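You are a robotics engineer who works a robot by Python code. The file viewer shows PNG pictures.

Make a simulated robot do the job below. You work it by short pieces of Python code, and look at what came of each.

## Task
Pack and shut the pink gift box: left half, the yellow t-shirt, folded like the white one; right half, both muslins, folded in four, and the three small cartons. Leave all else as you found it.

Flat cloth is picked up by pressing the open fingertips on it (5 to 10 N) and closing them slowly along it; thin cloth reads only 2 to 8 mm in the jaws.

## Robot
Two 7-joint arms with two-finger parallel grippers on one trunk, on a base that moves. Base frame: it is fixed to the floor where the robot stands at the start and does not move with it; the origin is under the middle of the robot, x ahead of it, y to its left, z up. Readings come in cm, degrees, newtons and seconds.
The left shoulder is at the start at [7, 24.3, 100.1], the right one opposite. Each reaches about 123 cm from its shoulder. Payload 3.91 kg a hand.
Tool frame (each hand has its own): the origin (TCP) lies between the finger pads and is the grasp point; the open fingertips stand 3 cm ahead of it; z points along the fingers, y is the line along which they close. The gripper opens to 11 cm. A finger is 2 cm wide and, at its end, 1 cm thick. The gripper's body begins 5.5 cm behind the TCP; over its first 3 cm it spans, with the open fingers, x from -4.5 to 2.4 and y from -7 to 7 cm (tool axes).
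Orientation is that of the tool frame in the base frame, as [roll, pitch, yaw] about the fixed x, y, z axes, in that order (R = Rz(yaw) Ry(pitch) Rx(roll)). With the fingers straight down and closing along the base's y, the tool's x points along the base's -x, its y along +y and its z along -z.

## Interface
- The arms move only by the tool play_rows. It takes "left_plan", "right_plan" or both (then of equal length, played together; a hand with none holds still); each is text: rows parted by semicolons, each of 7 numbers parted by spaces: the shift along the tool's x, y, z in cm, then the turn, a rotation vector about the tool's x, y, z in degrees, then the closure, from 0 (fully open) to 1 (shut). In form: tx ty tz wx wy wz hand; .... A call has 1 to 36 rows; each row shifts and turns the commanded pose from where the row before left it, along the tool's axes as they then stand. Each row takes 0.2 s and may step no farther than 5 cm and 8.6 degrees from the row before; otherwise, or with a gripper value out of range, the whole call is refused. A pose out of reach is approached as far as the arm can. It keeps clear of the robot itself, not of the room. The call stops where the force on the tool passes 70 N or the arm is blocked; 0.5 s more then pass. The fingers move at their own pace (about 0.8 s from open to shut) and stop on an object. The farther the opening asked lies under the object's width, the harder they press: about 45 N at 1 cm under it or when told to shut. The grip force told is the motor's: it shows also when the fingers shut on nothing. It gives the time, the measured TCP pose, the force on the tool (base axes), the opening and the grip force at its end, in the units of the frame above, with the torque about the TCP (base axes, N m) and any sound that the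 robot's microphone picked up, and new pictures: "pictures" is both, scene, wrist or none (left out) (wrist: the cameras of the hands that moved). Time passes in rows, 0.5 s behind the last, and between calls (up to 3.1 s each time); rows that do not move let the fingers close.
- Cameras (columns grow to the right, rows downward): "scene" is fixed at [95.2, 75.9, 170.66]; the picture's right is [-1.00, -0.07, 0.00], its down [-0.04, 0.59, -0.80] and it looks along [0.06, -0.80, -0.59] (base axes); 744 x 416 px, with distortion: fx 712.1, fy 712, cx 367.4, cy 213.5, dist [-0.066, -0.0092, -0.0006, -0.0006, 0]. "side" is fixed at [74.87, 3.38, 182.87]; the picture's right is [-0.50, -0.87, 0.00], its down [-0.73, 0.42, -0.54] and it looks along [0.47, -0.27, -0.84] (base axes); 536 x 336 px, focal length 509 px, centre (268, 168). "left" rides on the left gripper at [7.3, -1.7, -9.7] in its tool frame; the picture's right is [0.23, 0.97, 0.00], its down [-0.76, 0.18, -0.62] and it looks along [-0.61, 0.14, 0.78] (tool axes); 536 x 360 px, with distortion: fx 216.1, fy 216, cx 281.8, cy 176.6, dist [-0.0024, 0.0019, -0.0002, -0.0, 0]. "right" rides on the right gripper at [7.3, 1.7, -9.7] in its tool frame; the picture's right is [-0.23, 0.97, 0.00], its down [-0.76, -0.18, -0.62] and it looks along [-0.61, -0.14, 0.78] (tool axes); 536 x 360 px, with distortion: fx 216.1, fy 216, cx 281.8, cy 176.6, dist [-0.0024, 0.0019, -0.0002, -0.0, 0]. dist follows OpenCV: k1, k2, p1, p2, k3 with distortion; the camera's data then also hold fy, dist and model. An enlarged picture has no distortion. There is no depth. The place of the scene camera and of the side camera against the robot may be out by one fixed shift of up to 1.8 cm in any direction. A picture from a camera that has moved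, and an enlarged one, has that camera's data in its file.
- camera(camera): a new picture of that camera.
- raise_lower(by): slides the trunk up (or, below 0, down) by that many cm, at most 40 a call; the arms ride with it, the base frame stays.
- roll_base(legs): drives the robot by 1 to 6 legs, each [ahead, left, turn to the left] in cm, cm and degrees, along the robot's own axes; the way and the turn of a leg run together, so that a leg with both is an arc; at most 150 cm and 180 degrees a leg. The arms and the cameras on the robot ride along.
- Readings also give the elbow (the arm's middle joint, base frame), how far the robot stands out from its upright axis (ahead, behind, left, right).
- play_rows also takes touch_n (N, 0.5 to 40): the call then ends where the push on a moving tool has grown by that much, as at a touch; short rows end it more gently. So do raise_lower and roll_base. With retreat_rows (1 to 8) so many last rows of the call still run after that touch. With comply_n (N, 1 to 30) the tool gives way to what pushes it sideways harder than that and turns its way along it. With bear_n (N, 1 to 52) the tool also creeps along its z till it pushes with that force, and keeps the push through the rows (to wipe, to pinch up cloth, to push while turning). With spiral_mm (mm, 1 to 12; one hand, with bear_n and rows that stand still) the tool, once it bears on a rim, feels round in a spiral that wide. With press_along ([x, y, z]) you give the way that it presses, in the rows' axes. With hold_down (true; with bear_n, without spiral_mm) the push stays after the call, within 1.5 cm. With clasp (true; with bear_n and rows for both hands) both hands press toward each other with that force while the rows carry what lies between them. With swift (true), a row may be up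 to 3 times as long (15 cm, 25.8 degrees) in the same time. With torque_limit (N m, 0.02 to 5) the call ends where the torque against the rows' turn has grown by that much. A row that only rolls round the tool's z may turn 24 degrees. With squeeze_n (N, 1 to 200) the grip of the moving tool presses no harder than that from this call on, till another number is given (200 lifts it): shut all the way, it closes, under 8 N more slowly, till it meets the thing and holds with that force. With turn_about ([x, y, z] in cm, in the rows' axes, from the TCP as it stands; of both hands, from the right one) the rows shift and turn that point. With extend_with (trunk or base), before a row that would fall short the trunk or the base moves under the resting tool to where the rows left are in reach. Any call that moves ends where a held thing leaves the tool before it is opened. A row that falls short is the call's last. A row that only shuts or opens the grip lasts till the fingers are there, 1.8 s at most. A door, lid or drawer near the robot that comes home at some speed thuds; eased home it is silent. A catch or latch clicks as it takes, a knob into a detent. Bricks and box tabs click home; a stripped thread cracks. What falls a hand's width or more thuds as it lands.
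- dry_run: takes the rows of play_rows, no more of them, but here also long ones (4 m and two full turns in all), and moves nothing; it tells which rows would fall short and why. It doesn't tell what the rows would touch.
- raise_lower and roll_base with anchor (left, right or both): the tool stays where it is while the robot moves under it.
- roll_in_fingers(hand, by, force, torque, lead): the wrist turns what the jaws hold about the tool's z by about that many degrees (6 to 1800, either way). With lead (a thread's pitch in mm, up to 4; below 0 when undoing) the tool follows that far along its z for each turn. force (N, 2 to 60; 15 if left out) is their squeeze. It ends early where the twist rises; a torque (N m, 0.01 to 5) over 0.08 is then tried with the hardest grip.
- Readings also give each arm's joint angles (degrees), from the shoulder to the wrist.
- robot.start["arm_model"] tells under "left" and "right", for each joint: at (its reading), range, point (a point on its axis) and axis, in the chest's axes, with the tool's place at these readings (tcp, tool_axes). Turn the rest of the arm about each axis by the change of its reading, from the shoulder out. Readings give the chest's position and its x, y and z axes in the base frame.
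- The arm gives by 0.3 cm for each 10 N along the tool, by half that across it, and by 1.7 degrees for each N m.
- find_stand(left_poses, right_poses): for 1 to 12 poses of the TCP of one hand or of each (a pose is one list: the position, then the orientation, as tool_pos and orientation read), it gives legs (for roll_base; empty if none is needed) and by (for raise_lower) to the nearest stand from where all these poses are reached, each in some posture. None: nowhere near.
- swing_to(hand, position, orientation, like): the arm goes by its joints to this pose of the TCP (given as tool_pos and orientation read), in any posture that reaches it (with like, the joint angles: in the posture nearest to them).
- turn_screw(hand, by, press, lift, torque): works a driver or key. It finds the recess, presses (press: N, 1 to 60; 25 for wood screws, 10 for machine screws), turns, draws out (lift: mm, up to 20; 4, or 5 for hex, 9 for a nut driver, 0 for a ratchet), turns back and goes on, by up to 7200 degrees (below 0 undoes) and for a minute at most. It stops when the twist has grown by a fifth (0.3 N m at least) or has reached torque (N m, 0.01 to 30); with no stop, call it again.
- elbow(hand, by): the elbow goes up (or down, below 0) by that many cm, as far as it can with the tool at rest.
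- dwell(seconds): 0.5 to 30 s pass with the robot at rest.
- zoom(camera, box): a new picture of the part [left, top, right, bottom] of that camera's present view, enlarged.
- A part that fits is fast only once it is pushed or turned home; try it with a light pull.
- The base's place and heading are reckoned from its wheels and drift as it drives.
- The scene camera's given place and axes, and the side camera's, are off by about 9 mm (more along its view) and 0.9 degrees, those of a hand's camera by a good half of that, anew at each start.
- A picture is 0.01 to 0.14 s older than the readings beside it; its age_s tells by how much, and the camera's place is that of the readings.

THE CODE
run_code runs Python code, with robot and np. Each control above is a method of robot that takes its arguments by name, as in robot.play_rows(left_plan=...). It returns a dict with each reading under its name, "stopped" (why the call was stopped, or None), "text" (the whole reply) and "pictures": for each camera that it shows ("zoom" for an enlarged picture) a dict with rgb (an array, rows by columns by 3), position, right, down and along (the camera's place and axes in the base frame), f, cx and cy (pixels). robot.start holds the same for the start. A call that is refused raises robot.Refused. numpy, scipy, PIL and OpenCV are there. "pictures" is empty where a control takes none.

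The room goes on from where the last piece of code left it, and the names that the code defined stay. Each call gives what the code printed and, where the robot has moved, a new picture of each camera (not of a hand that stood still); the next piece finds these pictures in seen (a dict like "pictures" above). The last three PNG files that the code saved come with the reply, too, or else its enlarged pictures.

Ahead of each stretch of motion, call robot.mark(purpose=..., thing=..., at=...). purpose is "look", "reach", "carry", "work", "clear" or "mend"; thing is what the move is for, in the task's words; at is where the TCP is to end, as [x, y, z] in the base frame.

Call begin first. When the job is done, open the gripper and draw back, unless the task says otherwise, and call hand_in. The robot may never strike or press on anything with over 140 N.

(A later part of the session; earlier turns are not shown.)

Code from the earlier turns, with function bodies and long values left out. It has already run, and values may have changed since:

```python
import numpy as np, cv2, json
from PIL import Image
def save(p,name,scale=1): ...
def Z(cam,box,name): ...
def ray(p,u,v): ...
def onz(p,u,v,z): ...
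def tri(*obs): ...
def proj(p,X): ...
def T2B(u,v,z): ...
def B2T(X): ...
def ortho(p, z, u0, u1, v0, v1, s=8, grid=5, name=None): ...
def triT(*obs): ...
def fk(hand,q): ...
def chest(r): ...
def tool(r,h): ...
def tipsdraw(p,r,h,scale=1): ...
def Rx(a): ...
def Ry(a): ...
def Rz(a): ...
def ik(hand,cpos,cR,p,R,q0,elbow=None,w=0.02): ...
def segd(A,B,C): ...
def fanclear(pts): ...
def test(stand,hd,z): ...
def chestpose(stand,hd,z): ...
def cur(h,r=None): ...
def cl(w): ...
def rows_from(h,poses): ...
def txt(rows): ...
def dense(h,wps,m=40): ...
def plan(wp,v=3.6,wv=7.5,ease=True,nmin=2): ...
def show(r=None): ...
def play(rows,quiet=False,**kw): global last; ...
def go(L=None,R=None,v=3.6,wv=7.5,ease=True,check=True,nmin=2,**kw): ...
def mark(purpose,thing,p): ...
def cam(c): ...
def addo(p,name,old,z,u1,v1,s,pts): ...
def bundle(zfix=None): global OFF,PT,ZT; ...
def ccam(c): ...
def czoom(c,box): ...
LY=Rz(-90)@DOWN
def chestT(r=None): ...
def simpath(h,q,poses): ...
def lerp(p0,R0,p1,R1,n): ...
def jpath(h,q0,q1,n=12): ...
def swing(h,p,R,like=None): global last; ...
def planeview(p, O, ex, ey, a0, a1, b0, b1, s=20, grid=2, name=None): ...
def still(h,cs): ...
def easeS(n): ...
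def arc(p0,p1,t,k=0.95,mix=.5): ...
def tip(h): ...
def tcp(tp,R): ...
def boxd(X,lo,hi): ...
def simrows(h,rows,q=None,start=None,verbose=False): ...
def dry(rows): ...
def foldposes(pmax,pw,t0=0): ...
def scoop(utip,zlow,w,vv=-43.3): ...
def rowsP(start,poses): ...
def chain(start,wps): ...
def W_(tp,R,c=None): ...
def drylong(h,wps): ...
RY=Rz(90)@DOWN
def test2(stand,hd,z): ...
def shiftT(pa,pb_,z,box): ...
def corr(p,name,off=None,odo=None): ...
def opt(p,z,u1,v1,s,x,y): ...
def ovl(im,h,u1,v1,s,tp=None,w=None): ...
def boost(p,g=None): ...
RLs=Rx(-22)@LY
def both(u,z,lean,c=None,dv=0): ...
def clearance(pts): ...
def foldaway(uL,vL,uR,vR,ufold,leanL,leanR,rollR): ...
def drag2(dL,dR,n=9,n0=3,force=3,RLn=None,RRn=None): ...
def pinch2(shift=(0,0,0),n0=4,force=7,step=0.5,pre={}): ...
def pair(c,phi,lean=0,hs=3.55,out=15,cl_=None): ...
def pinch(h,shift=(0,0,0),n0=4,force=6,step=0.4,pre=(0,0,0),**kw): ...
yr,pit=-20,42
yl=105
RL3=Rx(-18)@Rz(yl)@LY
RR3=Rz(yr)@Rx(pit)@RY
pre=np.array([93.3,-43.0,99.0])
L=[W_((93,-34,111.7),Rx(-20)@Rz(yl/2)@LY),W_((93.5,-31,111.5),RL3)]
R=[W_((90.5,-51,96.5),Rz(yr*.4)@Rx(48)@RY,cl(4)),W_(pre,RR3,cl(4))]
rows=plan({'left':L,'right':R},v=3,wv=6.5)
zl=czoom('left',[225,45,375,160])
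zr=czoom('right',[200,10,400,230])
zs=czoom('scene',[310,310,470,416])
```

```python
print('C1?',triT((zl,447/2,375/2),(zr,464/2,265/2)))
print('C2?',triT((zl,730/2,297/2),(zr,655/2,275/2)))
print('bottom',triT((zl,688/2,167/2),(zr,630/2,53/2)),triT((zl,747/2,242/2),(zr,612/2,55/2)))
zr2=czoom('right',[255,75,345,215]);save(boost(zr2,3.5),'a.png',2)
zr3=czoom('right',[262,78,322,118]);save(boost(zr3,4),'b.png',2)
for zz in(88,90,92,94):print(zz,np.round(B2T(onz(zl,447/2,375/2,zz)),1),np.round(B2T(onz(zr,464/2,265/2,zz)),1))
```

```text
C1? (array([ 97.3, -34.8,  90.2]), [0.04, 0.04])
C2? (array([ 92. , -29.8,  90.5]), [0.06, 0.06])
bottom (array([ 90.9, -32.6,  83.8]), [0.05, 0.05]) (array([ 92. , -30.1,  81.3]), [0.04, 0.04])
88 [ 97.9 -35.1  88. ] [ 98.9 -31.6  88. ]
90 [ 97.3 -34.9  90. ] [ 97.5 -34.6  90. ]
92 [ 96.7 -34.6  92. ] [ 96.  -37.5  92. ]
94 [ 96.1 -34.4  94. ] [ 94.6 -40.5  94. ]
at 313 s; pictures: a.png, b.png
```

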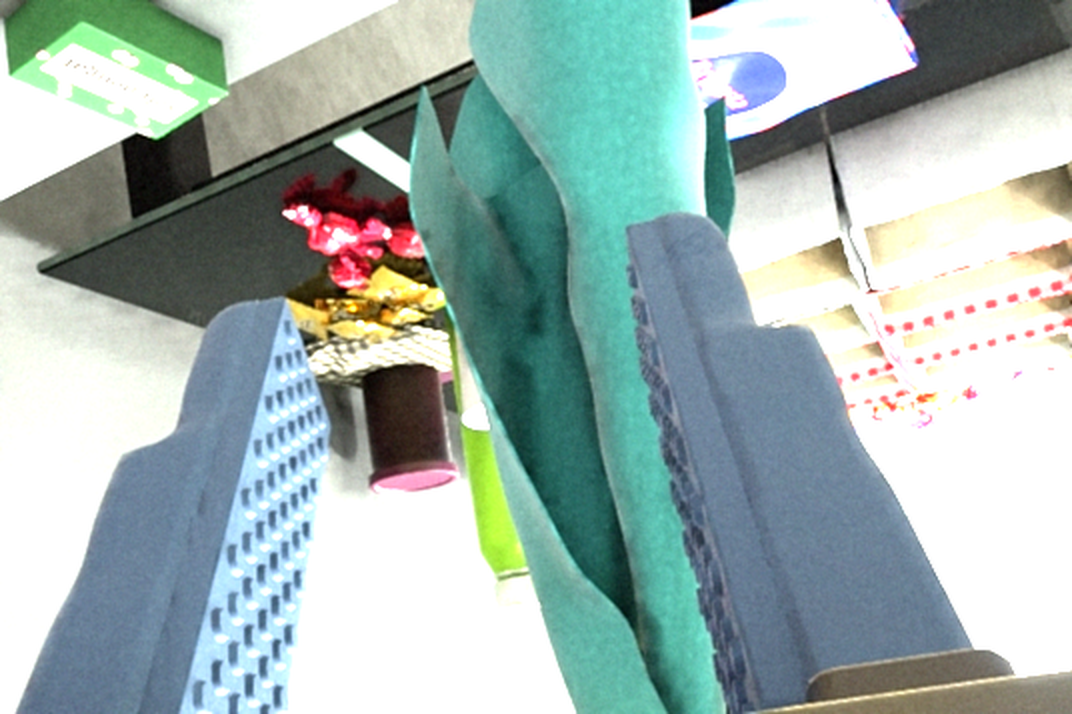

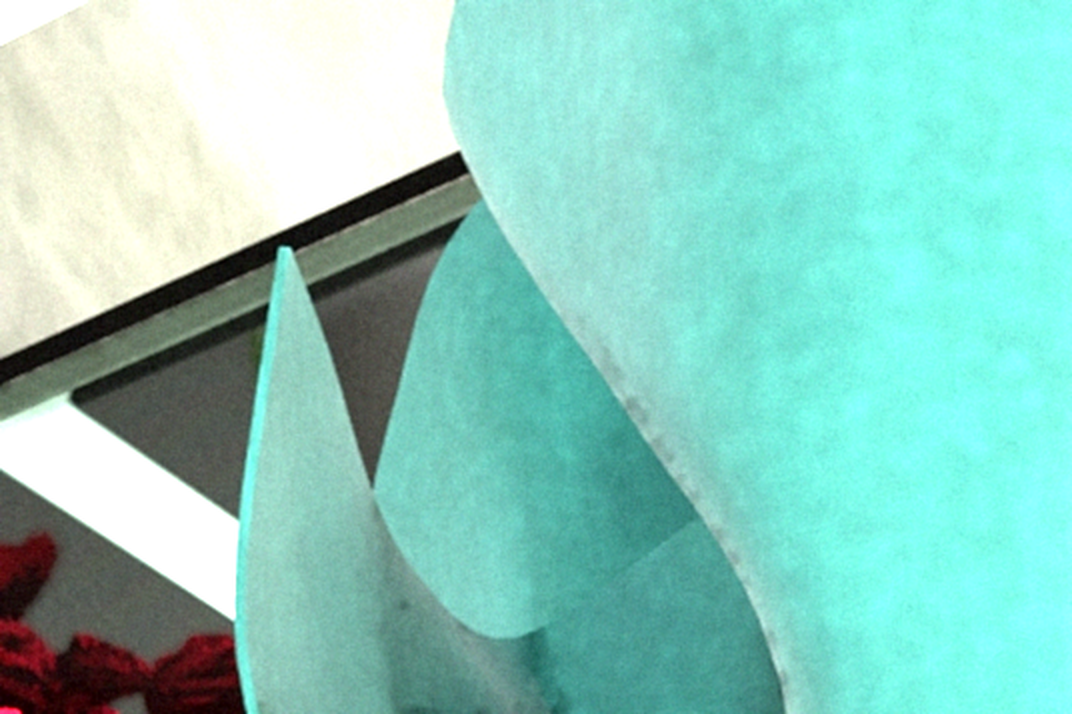

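```python
RR4=Rz(-17)@Rx(44)@RY
g=np.array([97.85,-32.5,91.2])
R=[W_(g-5.5*RR4[:,2],RR4,cl(3.4)),W_(g,RR4,cl(3.4))]
mark('reach','teal muslin',R[-1][0])
go(R=R,v=1.9)
zr2=czoom('right',[215,80,355,190]);save(boost(zr2,3),'a.png',2)
zl=czoom('left',[215,45,375,160]);save(boost(zl),'b.png',2)
```

```text
10 rows: every row is in reach
right clear (7.1, 'lid') err 0.0 end q [  76.   11. -115.  104.   64.  -24.    5.] elb [ 78. -90. 127.]
left uvz [ 93.52 -30.06 114.38] z [ 0.   -0.31 -0.95] x [-0.97 -0.24  0.07] F [ 0.1 -0.2  0. ] w 0.21 gf 6.8 elb [ 85.  25. 133.] q [ 36.  79. -47. 144.  77. -73. 101.]
right uvz [ 97.25 -34.49  93.28] z [ 0.2   0.66 -0.72] x [-0.21 -0.69 -0.69] F [ 0.  -0.1  0.5] w 3.42 gf 0.1 elb [ 78. -91. 127.] q [  75.   12. -114.  105.   62.  -25.    7.]
t: 315.3 | right joints allow a turn about the tool's z of: [220.0, -330.0] | stopped: None
at 316 s; pictures: scene, right, side, a.png, b.png
```

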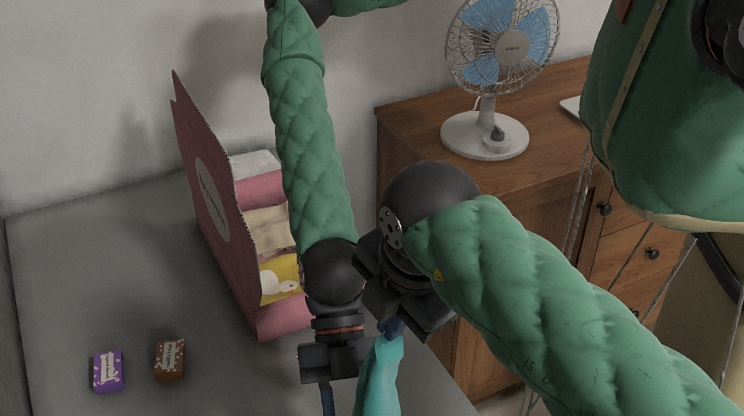

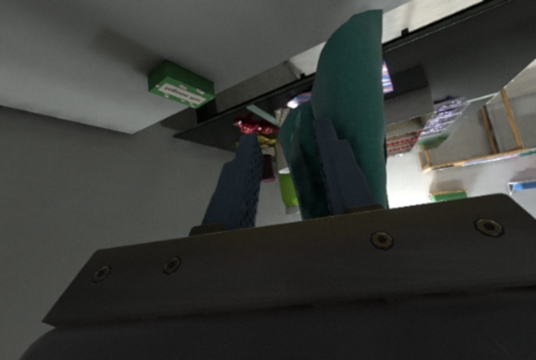

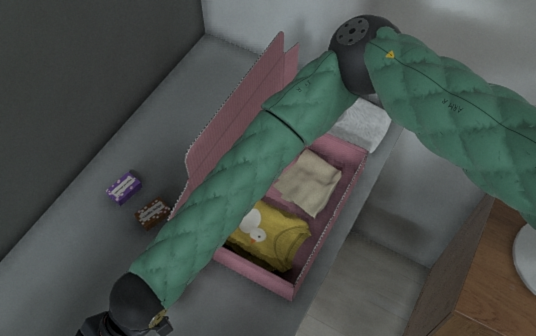

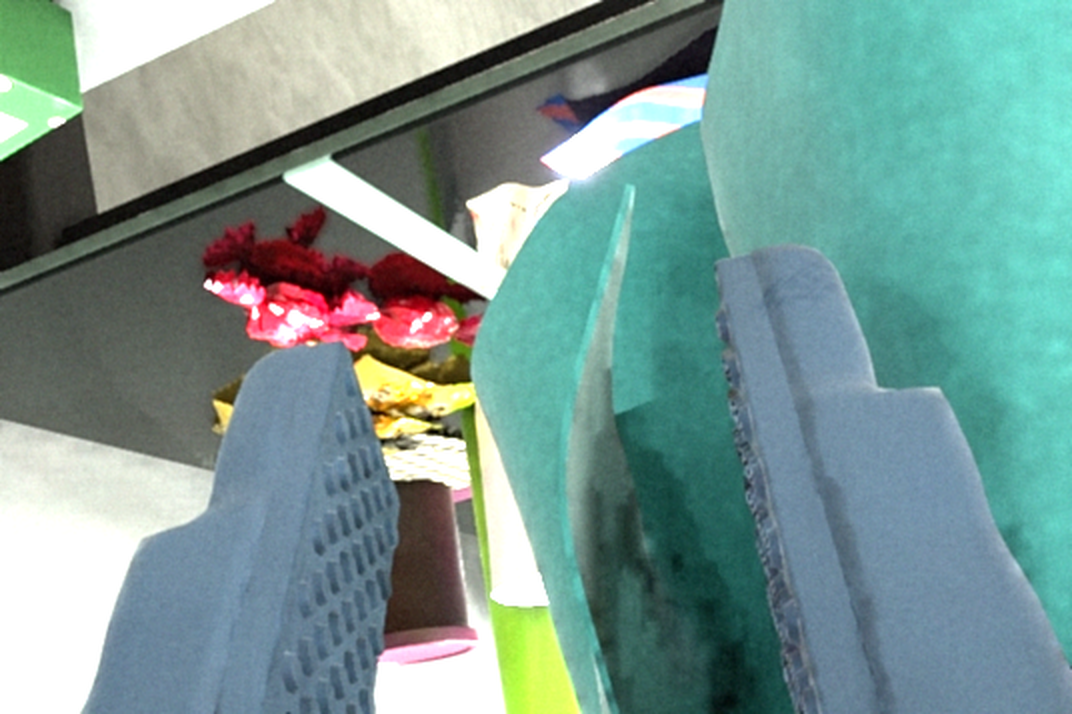

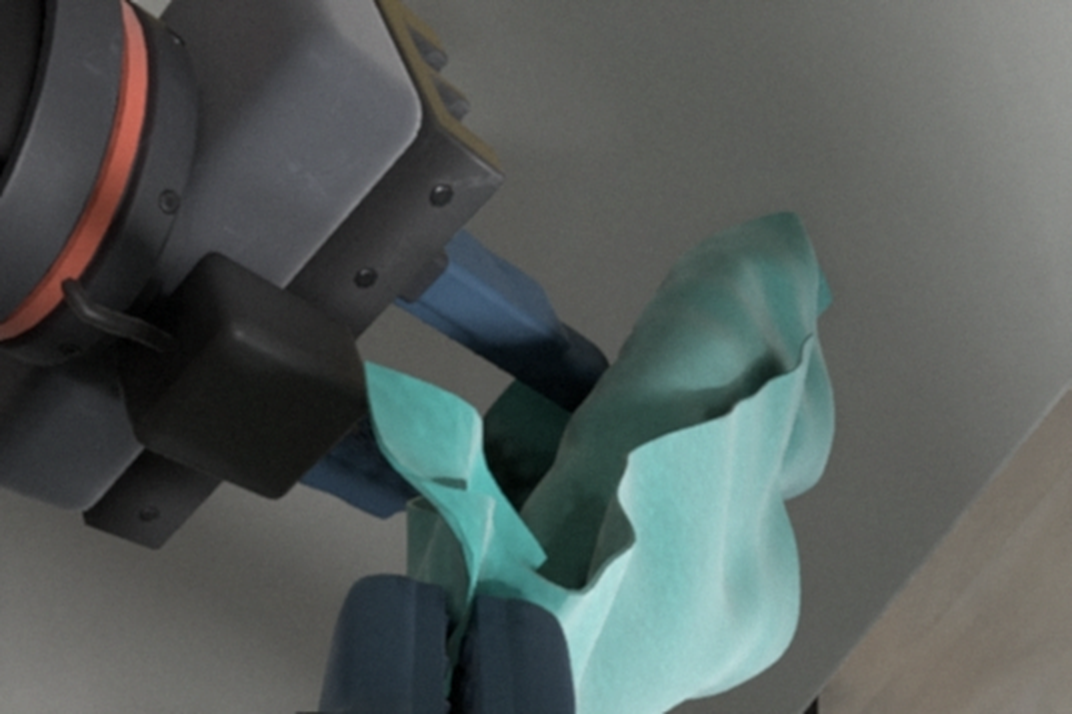

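```python
play(still('right',[1.0]))
zr2=czoom('right',[215,80,355,190]);save(boost(zr2,3),'a.png',2)
print(np.linalg.norm(tip('left')-tip('right')))
```

```text
left uvz [ 93.54 -30.05 114.37] z [ 0.   -0.31 -0.95] x [-0.97 -0.24  0.07] F [ 0.1 -0.3  0.3] w 0.21 gf 6.9 elb [ 85.  25. 133.] q [ 36.  79. -47. 144.  77. -73. 101.]
right uvz [ 97.28 -34.49  93.29] z [ 0.2   0.66 -0.72] x [-0.21 -0.69 -0.69] F [-0.1  0.2  0.2] w 0.18 gf 45.6 elb [ 78. -91. 127.] q [  75.   12. -114.  105.   62.  -25.    7.]
t: 316.4 | right joints allow a turn about the tool's z of: [220.0, -330.0] | stopped: None
20.90342951542131
at 316 s; pictures: scene, right, side, a.png
```

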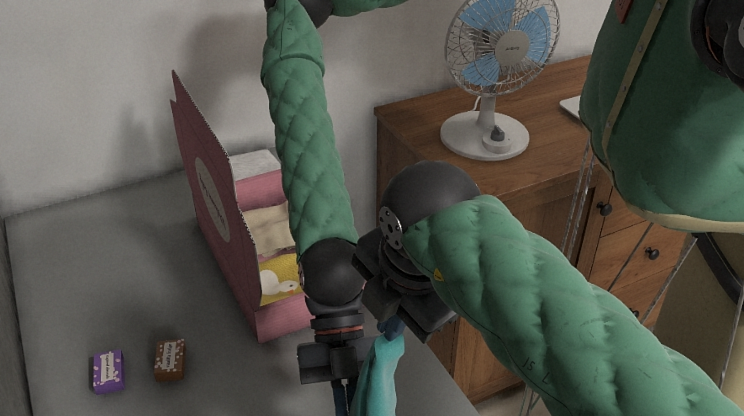

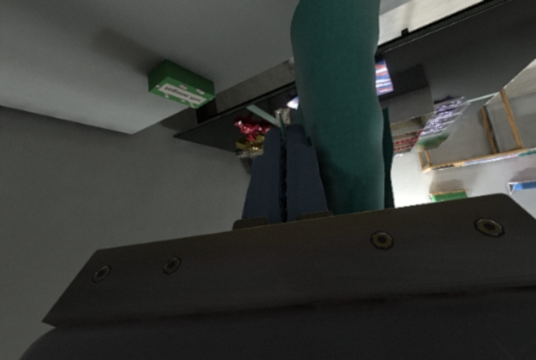

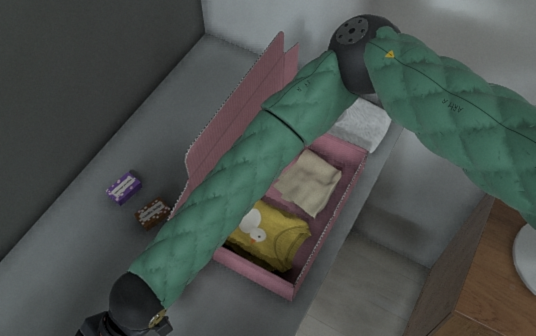

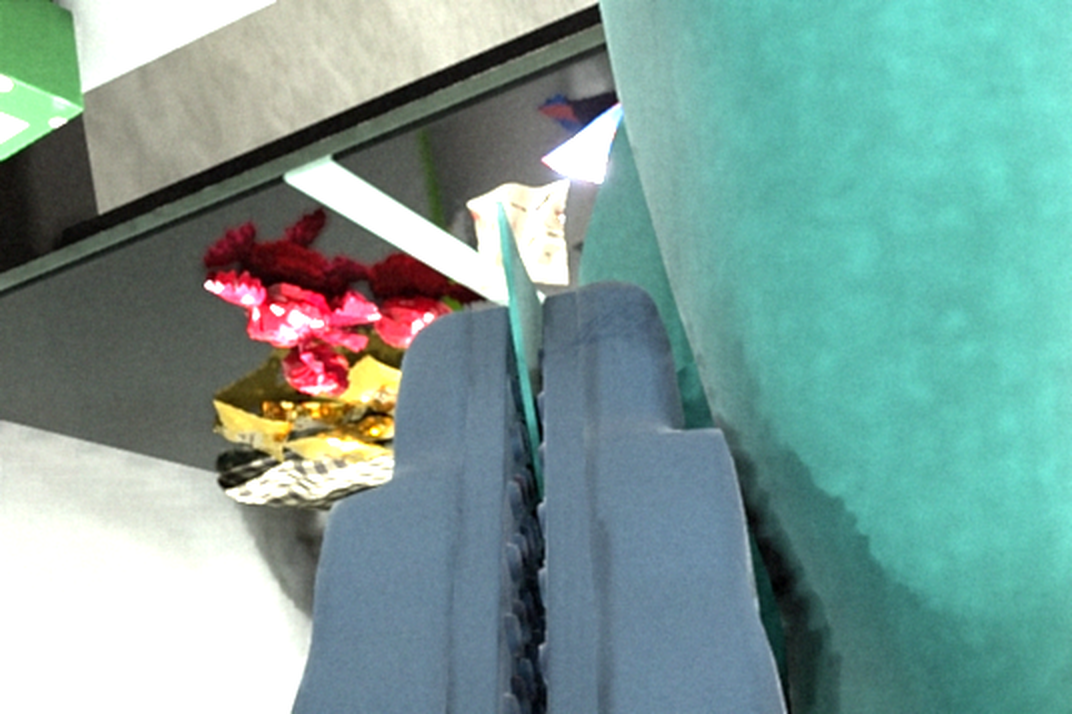

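```python
a=tip('left');b=tip('right')
L=[];R=[]
RRt=Rx(0)@RY
for f in(.25,.5,.75,1):
    th=np.radians(5+85*f);d=20.6-1.6*f
    c=(a+b)/2*(1-f)+np.array([99,-37.8,103.5])*f
    du=(b[0]-a[0])*(1-f);r=np.sqrt(d*d-du*du)
    rel=np.array([du,-r*np.sin(th),-r*np.cos(th)])
    L.append(W_(c-rel/2,Rx(-18-4*f)@Rz(105*(1-f))@LY));R.append(W_(c+rel/2,Rz(-17*(1-f))@Rx(44*(1-f))@RY))
    print(np.round(c-rel/2,1),np.round(c+rel/2,1))
rows=plan({'left':L,'right':R},v=2.2,wv=6.5);assert dry(rows)
mark('work','teal muslin',R[-1][0])
play(rows)
zs=czoom('scene',[200,240,470,416]);save(boost(zs),'c.png',1.3)
zl=czoom('left',[130,0,440,208]);save(boost(zl),'a.png',1.5)
zr=czoom('right',[130,0,440,208]);save(boost(zr),'b.png',1.5)
```

```text
[ 94.9 -28.8 110.8] [ 98.2 -37.7  92.9]
[ 96.3 -27.5 109.1] [ 98.4 -42.   95.8]
[ 97.6 -27.3 106.5] [ 98.7 -45.3  99.4]
[ 99.  -28.3 103.5] [ 99.  -47.3 103.5]
19 rows: every row is in reach
left clear (21.2, 'bottles') err 0.0 end q [ 32.  81. -53. 134.  75. -59. -15.] elb [ 85.  27. 133.]
right clear (6.6, 'lid') err 0.0 end q [ 102.    6. -121.  107.   94.  -58.  -18.] elb [ 82. -86. 152.]
left uvz [ 98.93 -27.19 106.21] z [-0.   -0.38 -0.93] x [-0.01  0.93 -0.38] F [ 0.  -0.1  0.4] w 0.21 gf 6.6 elb [ 84.  27. 135.] q [ 31.  82. -53. 135.  75. -58. -14.]
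right uvz [ 98.91 -47.27 106.49] z [-0.  0. -1.] x [ 0. -1. -0.] F [-0.3  0.5 -0.1] w 0.18 gf 45.2 elb [ 82. -86. 153.] q [ 104.    5. -122.  108.   95.  -56.  -17.]
t: 322.2 | left joints allow a turn about the tool's z of: [150.0, -180.0] | right joints allow a turn about the tool's z of: [210.0, -150.0] | stopped: None
at 323 s; pictures: scene, right, left, side, c.png, a.png, b.png
```

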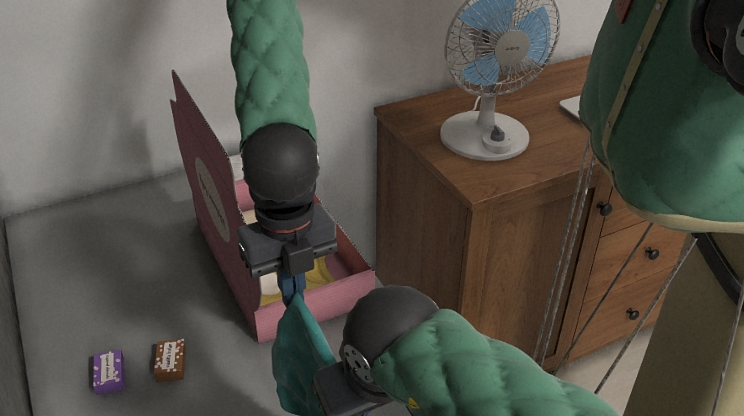

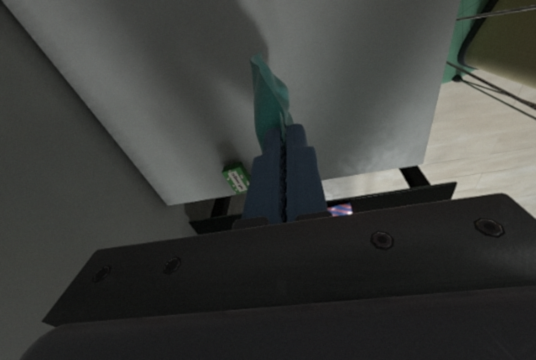

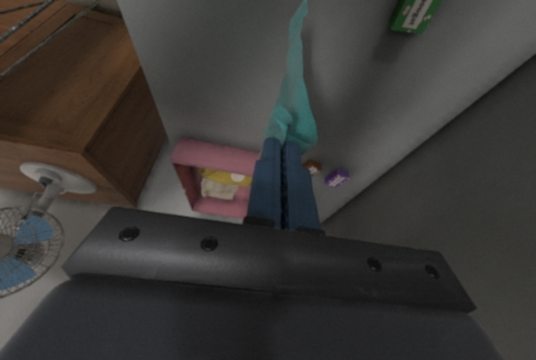

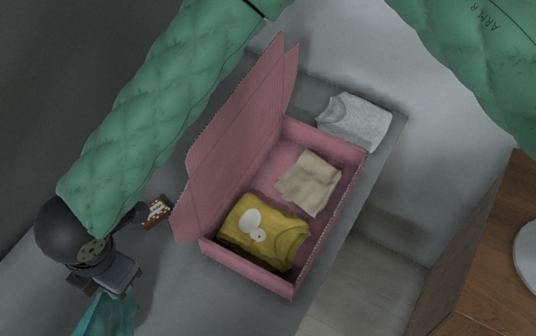

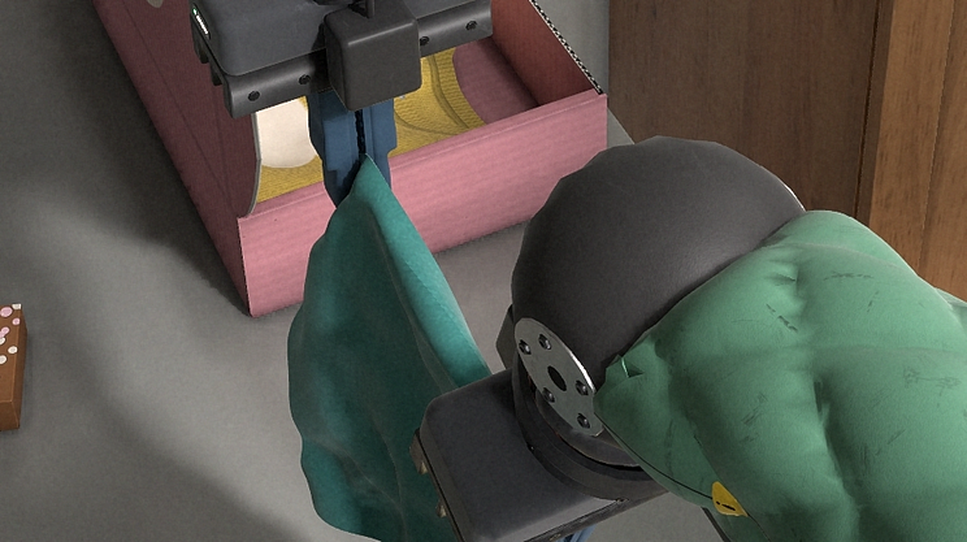

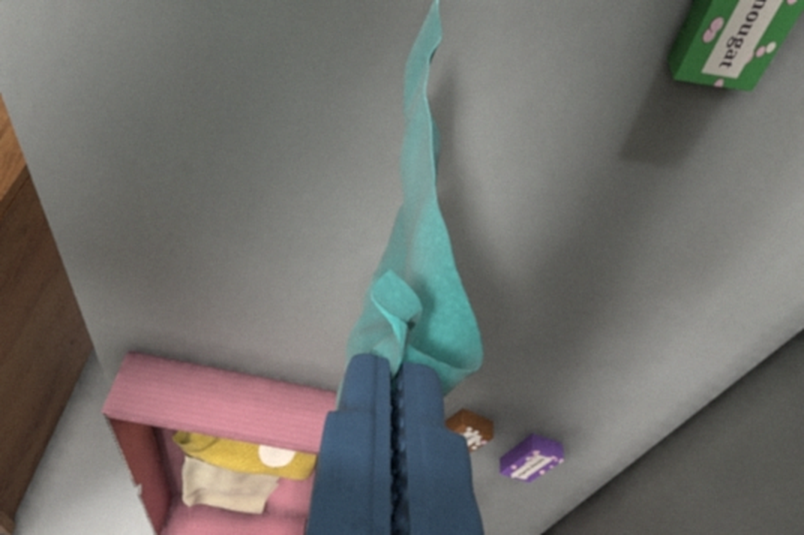

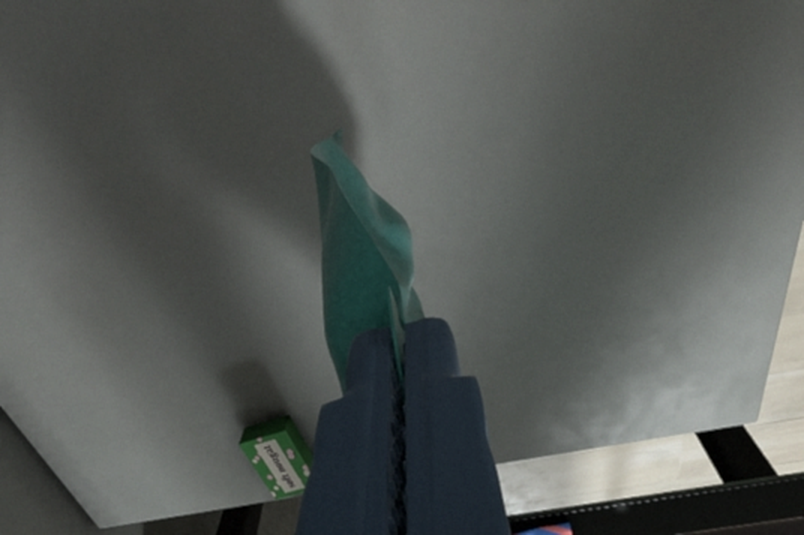

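```python
zd=czoom('side',[205,110,375,290]);im=ortho(boost(zd),77,74,102,-108,-64,22,grid=2,name='a.png')
zd2=czoom('side',[40,250,177,336]);save(boost(zd2),'b.png',1.5)
zl=czoom('left',[230,0,350,80]);zr=czoom('right',[215,35,335,115])
Image.fromarray(np.hstack([boost(zl)['rgb'],boost(zr)['rgb']])).save('c.png')
print(tip('left'),tip('right'))
```

```text
[ 98.92183777 -28.31875195 103.43245593] [ 98.91449637 -47.25537823 103.49001828]
at 324 s; pictures: a.png, b.png, c.png
```

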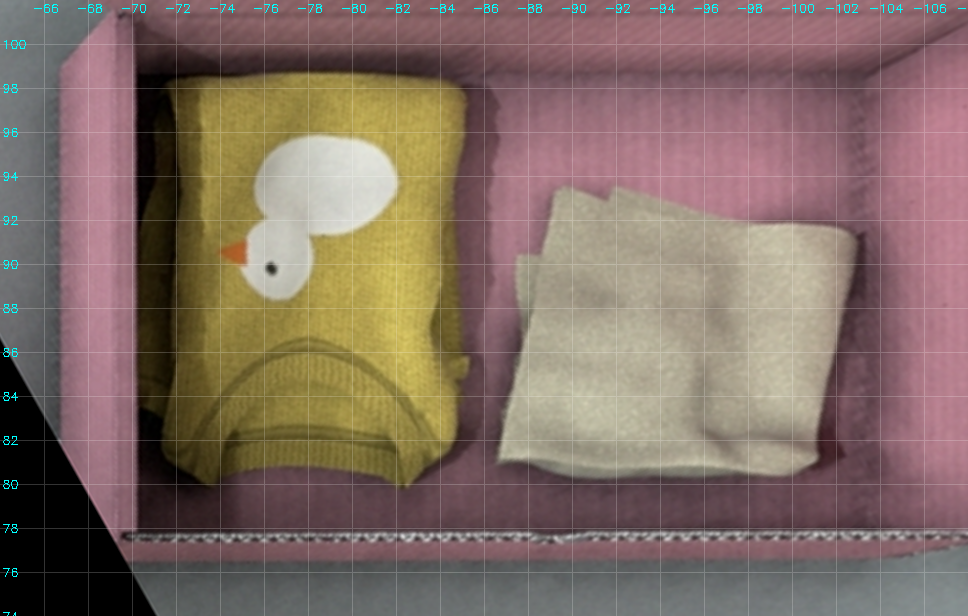

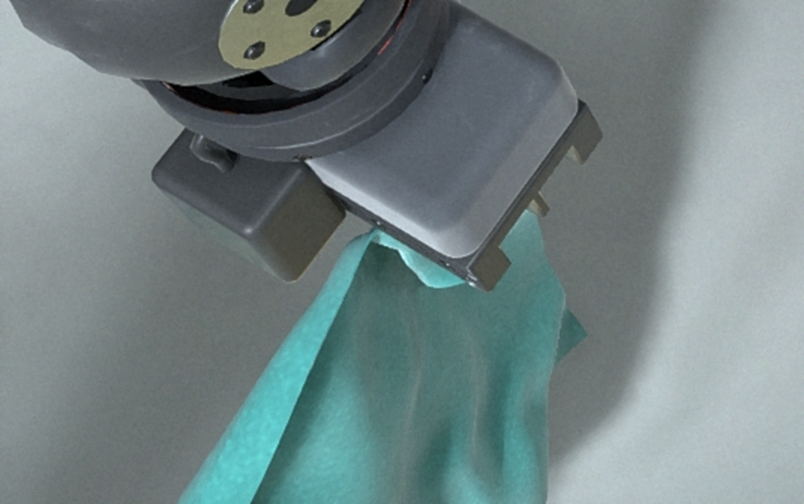

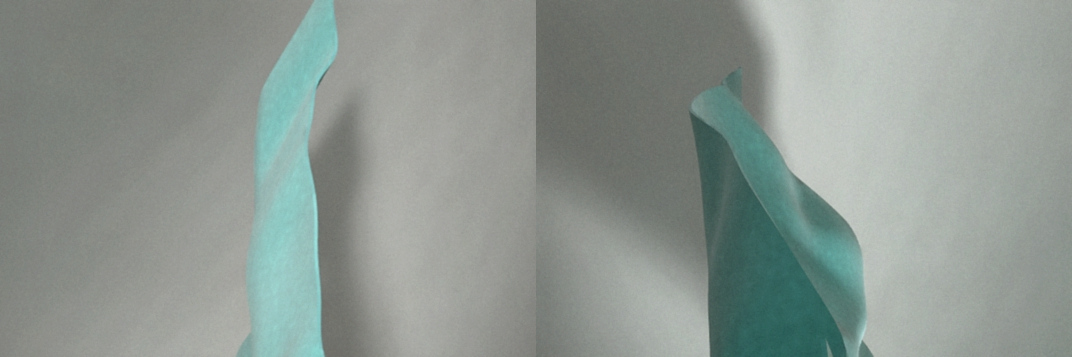

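```python
L=[];R=[]
for u,z,f in[(97.3,100.3,.1),(92.5,96,.35),(86,89.8,.65),(80.5,84.6,.9),(77.5,82,1)]:
    L.append(W_((u,-28.2,z),Ry(-15*f)@RLs));R.append(W_((u,-47.5,z),Ry(-15*f)@Rx(3*f)@RY))
rows=plan({'left':L,'right':R},v=2.4,wv=6);assert dry(rows)
mark('work','teal muslin',R[-1][0])
play(rows)
zl=czoom('left',[200,40,536,266]);zr=czoom('right',[0,20,360,262]);zd=czoom('side',[60,230,260,336])
Image.fromarray(np.hstack([ortho(boost(zl),76.2,74,104,-54,-20,16,grid=2),ortho(boost(zr),76.2,74,104,-54,-20,16,grid=2)])).save('a.png')
ortho(boost(zd),76.2,74,104,-54,-20,20,grid=2,name='b.png')
```

```text
15 rows: every row is in reach
left clear (19.5, 'bottles') err 0.0 end q [  1.  70. -67. 139.   2. -54.  16.] elb [ 78.  26. 120.]
right clear (14.7, 'lid') err 0.0 end q [  81.    8. -137.  124.   33.  -61.   25.] elb [ 81. -89. 132.]
left uvz [ 76.83 -26.98  84.61] z [ 0.24 -0.37 -0.9 ] x [ 0.1   0.93 -0.36] F [ 0.1 -1.2  0.6] w 0.21 gf 7.6 elb [ 78.  26. 121.] q [  3.  71. -69. 139.   2. -53.  17.]
right uvz [ 76.81 -47.71  84.85] z [ 0.26  0.04 -0.96] x [ 0.01 -1.   -0.04] F [-0.3  1.1 -0.1] w 0.18 gf 45.0 elb [ 76. -93. 125.] q [  74.   14. -129.  124.   33.  -68.   16.]
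t: 327.9 | left joints allow a turn about the tool's z of: [220.0, -250.0] | right joints allow a turn about the tool's z of: [250.0, -210.0] | stopped: None
at 328 s; pictures: scene, right, left, side, a.png, b.png
```

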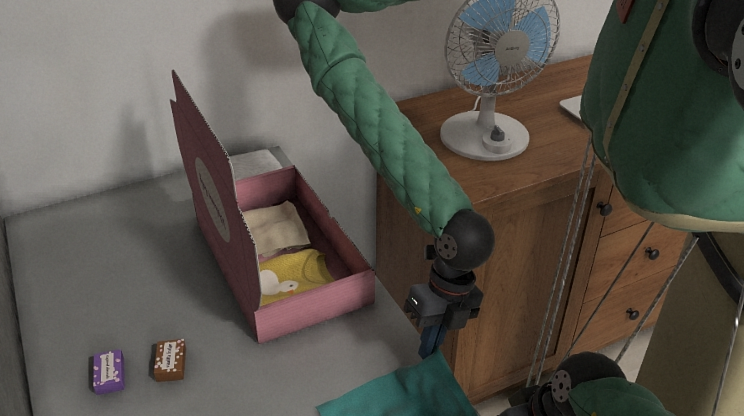

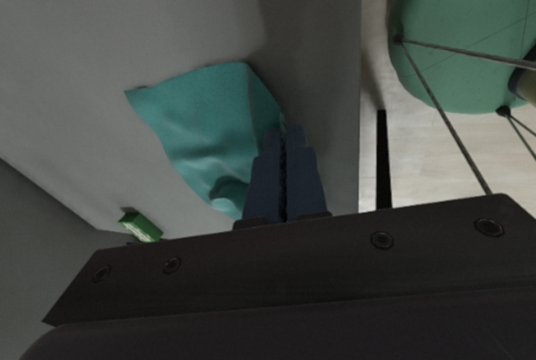

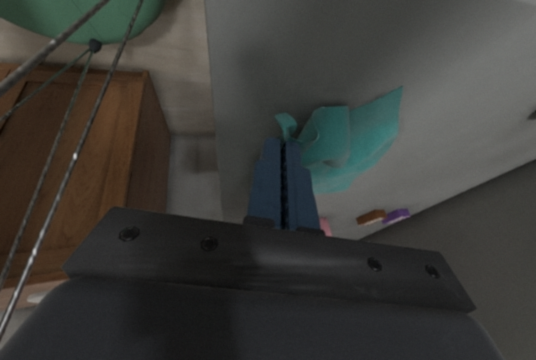

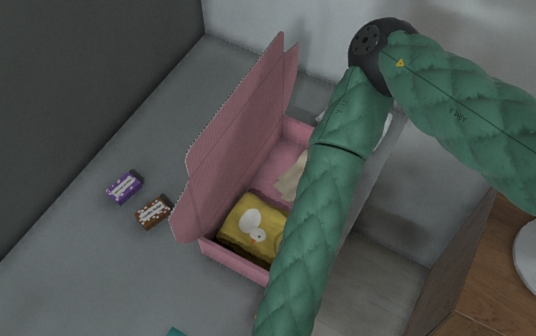

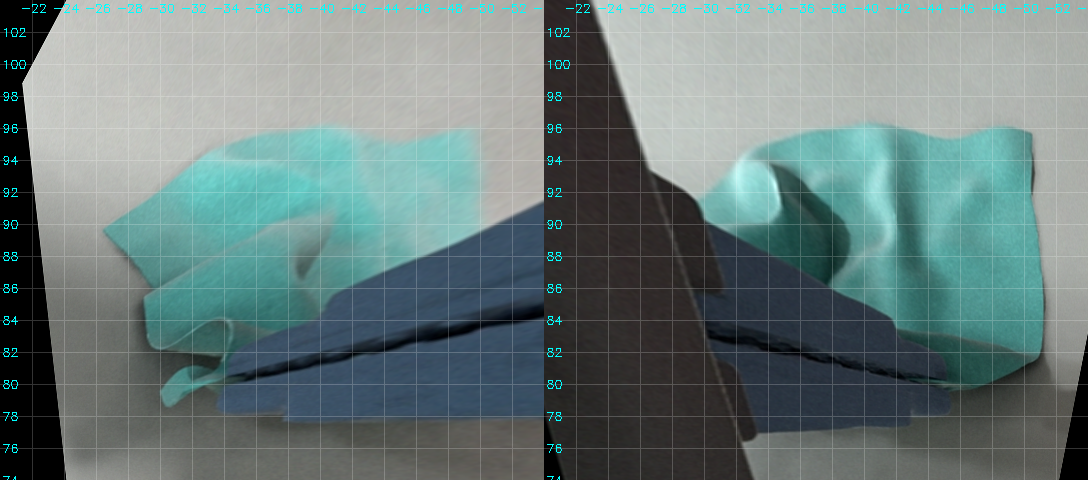

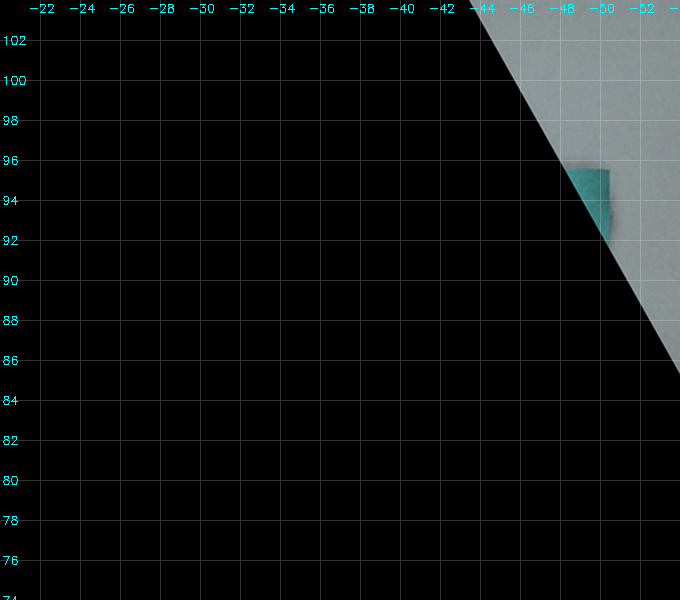

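```python
zl=czoom('left',[255,70,425,200]);save(boost(zl),'a.png',2)
zr=czoom('right',[110,45,310,230]);save(boost(zr),'b.png',2)
zs=czoom('scene',[300,330,500,416]);save(boost(zs),'c.png',1.3)
```

```text
at 328 s; pictures: a.png, b.png, c.png
```

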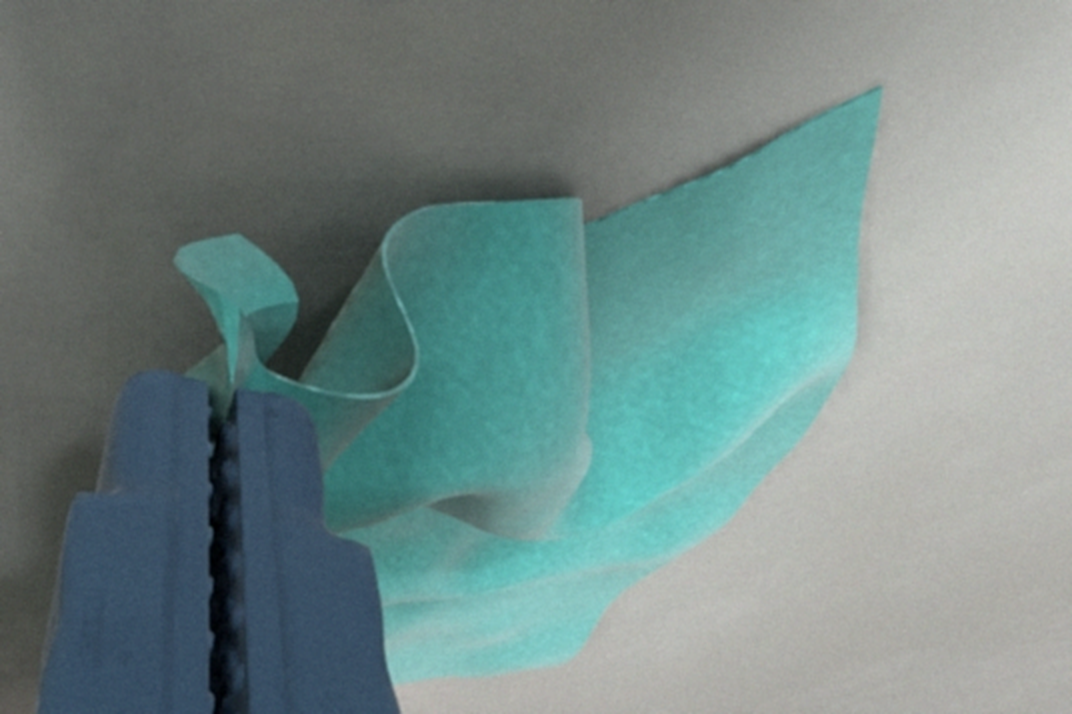

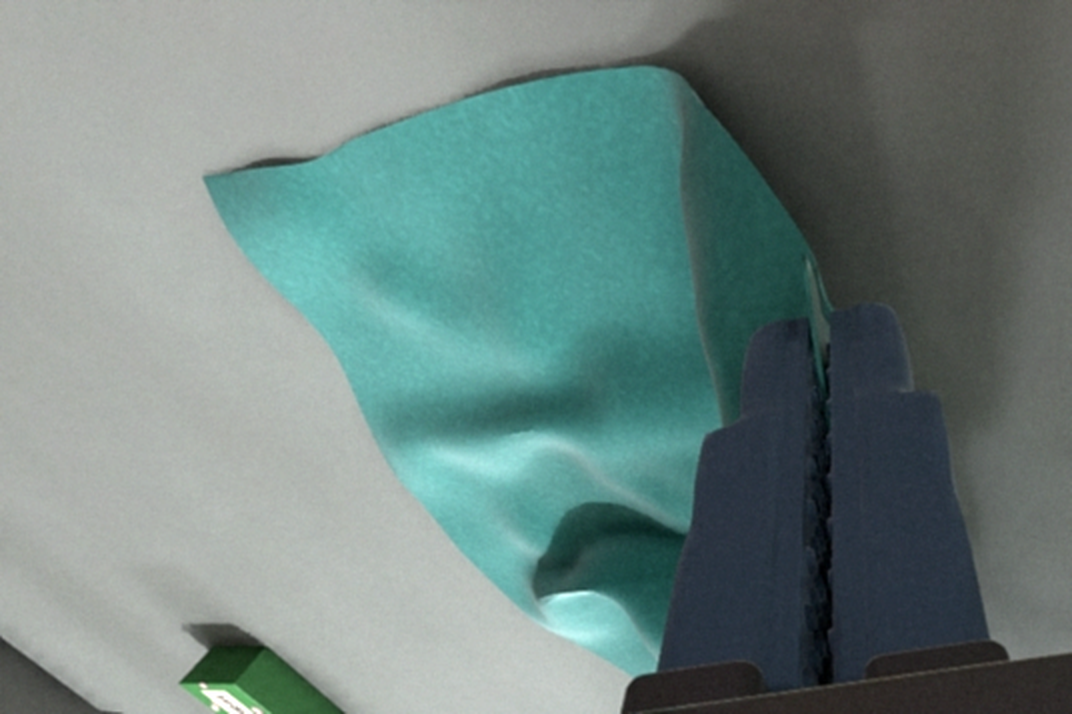

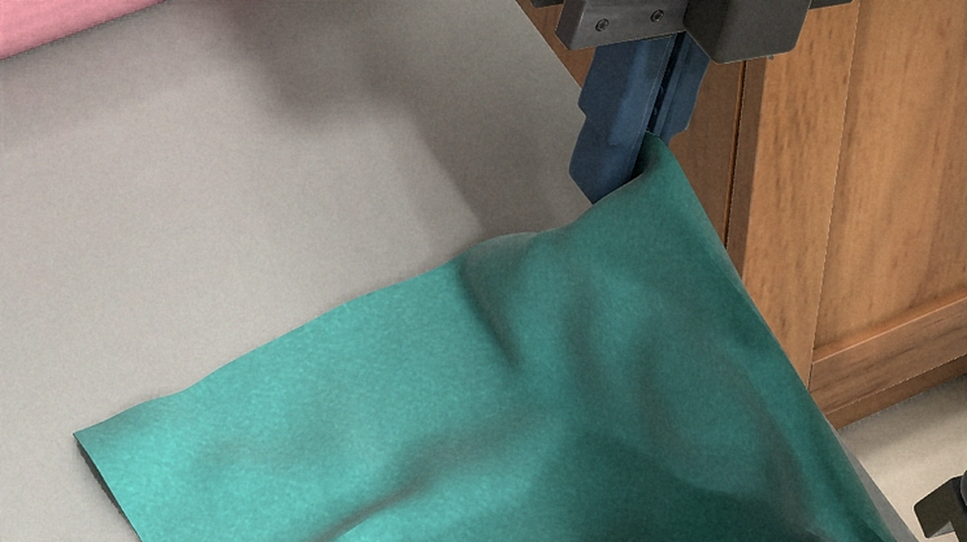

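```python
L=[];R=[]
for u,z,f in[(83,89,.8),(91,97,.45),(97,101.3,.15),(100.5,101.5,0)]:
    L.append(W_((u,-28.3,z),Ry(-15*f)@RLs));R.append(W_((u,-47.4,z),Ry(-15*f)@Rx(3*f)@RY))
rows=plan({'left':L,'right':R},v=2.8,wv=6);assert dry(rows)
mark('mend','teal muslin',R[-1][0])
play(rows)
zl=czoom('left',[200,0,400,170]);zr=czoom('right',[190,10,390,170])
save(boost(zl),'a.png',1.5);save(boost(zr),'b.png',1.5)
zd2=czoom('side',[40,250,177,336]);save(boost(zd2),'c.png',1.5)
```

```text
14 rows: every row is in reach
left clear (19.2, 'bottles') err 0.0 end q [ 31.  80. -54. 131.  75. -59. -17.] elb [ 85.  26. 132.]
right clear (13.8, 'lid') err 0.0 end q [  91.   10. -112.  104.   86.  -68.  -20.] elb [ 81. -90. 142.]
left uvz [100.41 -27.19 104.44] z [ 0.01 -0.38 -0.93] x [ 0.01  0.93 -0.38] F [ 0.4 -0.3  0.2] w 0.21 gf 6.8 elb [ 84.  26. 134.] q [ 31.  81. -54. 133.  74. -57. -16.]
right uvz [100.51 -47.44 104.59] z [ 0.    0.01 -1.  ] x [ 0.01 -1.   -0.01] F [-0.3  0.4  0.1] w 0.18 gf 45.0 elb [ 81. -90. 143.] q [  92.   10. -112.  105.   86.  -68.  -19.]
t: 331.2 | left joints allow a turn about the tool's z of: [150.0, -190.0] | right joints allow a turn about the tool's z of: [190.0, -150.0] | stopped: None
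at 332 s; pictures: scene, right, left, side, a.png, b.png, c.png
```

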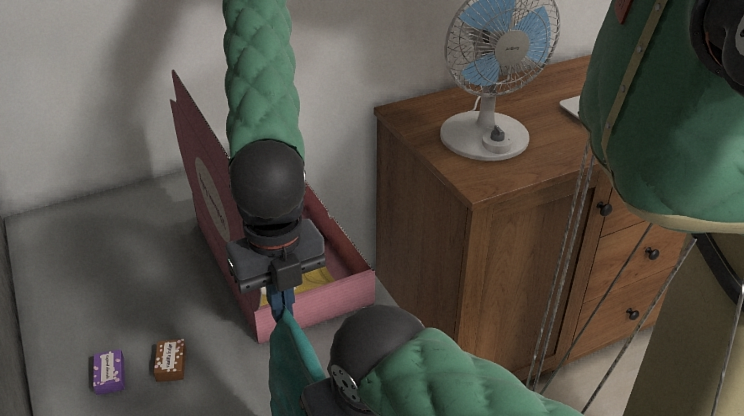

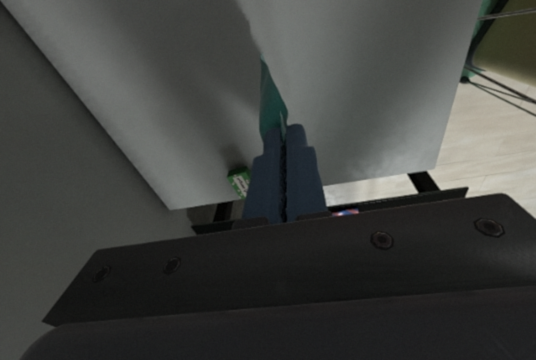

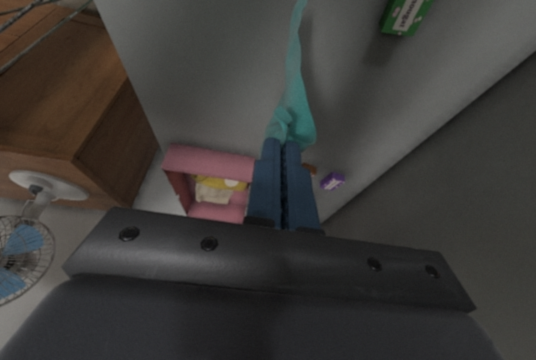

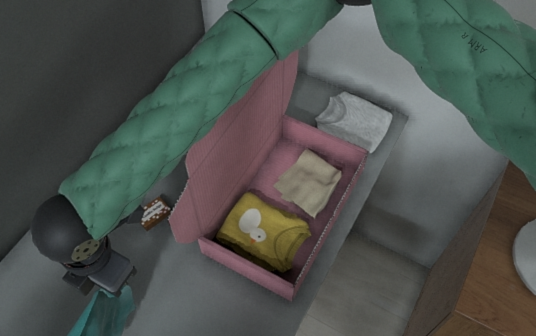

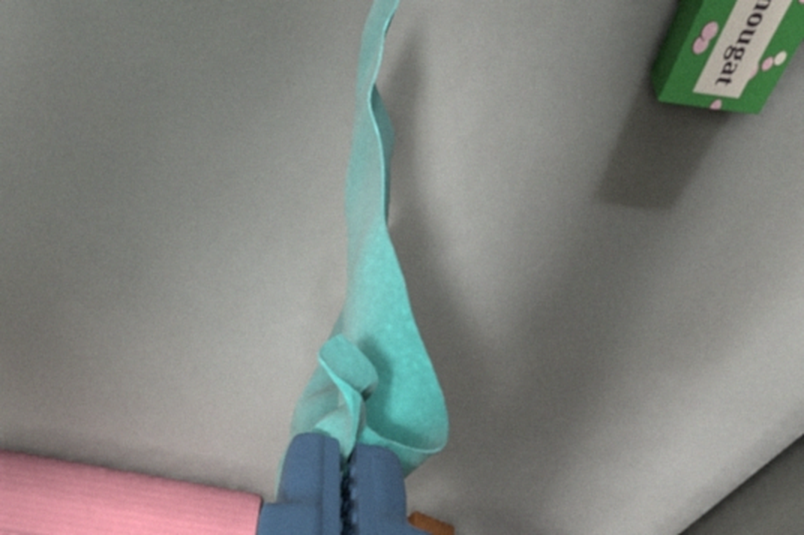

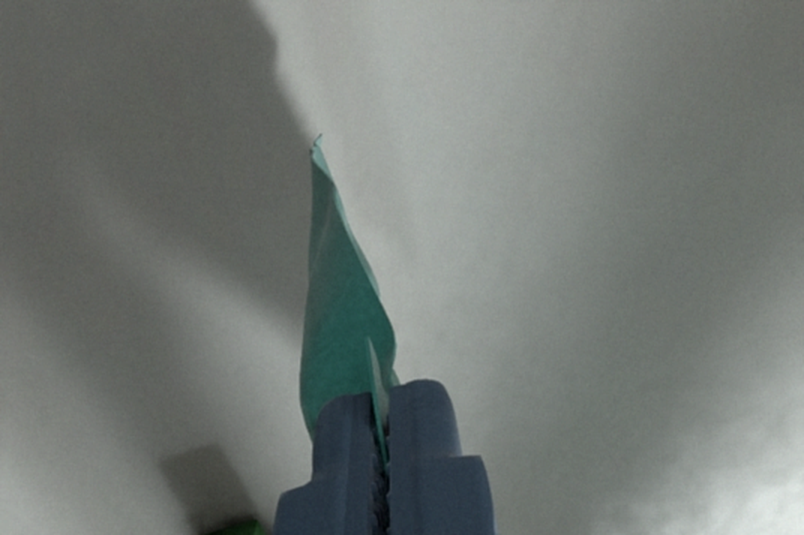

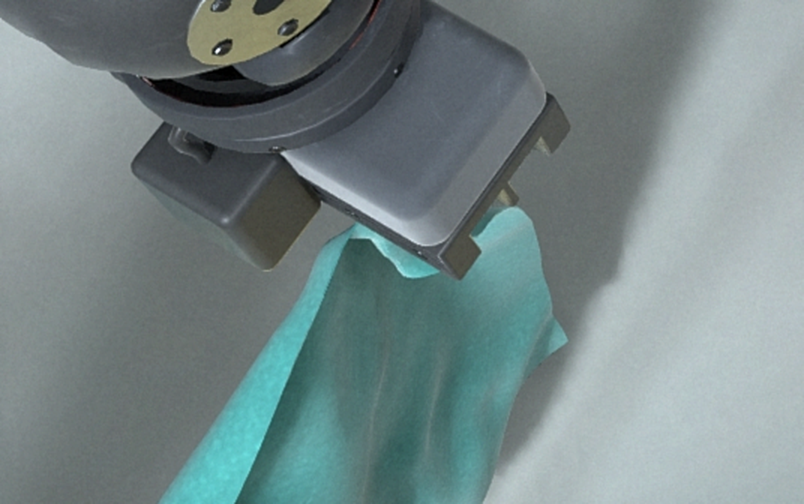

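```python
print(triT((zr,321/1.5,134/1.5),(zd2,567/1.5,341/1.5)))
l=ccam('left')
for zz in(78,80,82,85):print(np.round(B2T(onz(l,303,0,zz)),1))
print(tip('left'),tip('right'))
zs=czoom('scene',[250,340,330,416]);save(boost(zs),'c.png',1)
```

```text
(array([102.8, -49.5,  79.6]), [0.05, 0.05])
[101.6 -28.2  78. ]
[101.4 -27.5  80. ]
[101.2 -26.8  82. ]
[100.9 -25.7  85. ]
[100.4272632  -28.31652222 101.66051995] [100.51620808 -47.4277686  101.59004569]
at 334 s; pictures: c.png
```

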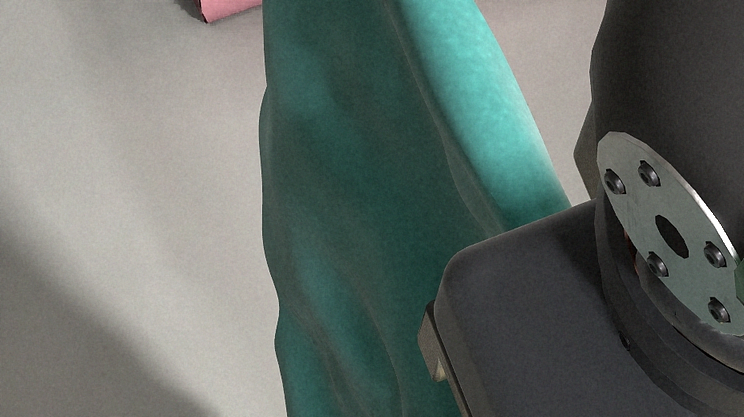

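```python
L=[];R=[]
for u,z,f in[(100.2,99.2,0),(98,97.7,.1),(94,96.8,.25),(89,94.2,.5),(84,89.6,.8),(79.5,84.2,1)]:
    L.append(W_((u,-28.3,z),Ry(-15*f)@RLs));R.append(W_((u,-47.45,z),Ry(-15*f)@Rx(3*f)@RY))
rows=plan({'left':L,'right':R},v=1.6,wv=6);assert dry(rows)
mark('work','teal muslin',R[-1][0])
play(rows)
zl=czoom('left',[220,30,480,204]);zr=czoom('right',[60,20,360,222]);
Image.fromarray(np.hstack([ortho(boost(zl),76.2,74,104,-54,-20,16,grid=2),ortho(boost(zr),76.2,74,104,-54,-20,16,grid=2)])).save('a.png')
save(boost(zl),'b.png',1.5)
```

```text
21 rows: every row is in reach
left clear (17.4, 'bottles') err 0.0 end q [  5.  72. -68. 140.   6. -54.  15.] elb [ 79.  26. 122.]
right clear (11.7, 'lid') err 0.0 end q [  76.   15. -127.  124.   36.  -66.   13.] elb [ 76. -94. 127.]
left uvz [ 78.76 -27.19  87.01] z [ 0.24 -0.37 -0.9 ] x [ 0.09  0.93 -0.36] F [ 0.1 -0.5  0.4] w 0.21 gf 6.2 elb [ 79.  26. 123.] q [  4.  72. -67. 141.   6. -54.  16.]
right uvz [ 78.63 -47.61  87.12] z [ 0.25  0.05 -0.97] x [ 0.01 -1.   -0.05] F [-0.2  0.3  0.3] w 0.18 gf 45.2 elb [ 76. -93. 128.] q [  77.   14. -128.  125.   36.  -66.   15.]
t: 338.6 | left joints allow a turn about the tool's z of: [200.0, -250.0] | right joints allow a turn about the tool's z of: [250.0, -210.0] | stopped: None
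at 339 s; pictures: scene, right, left, side, a.png, b.png
```

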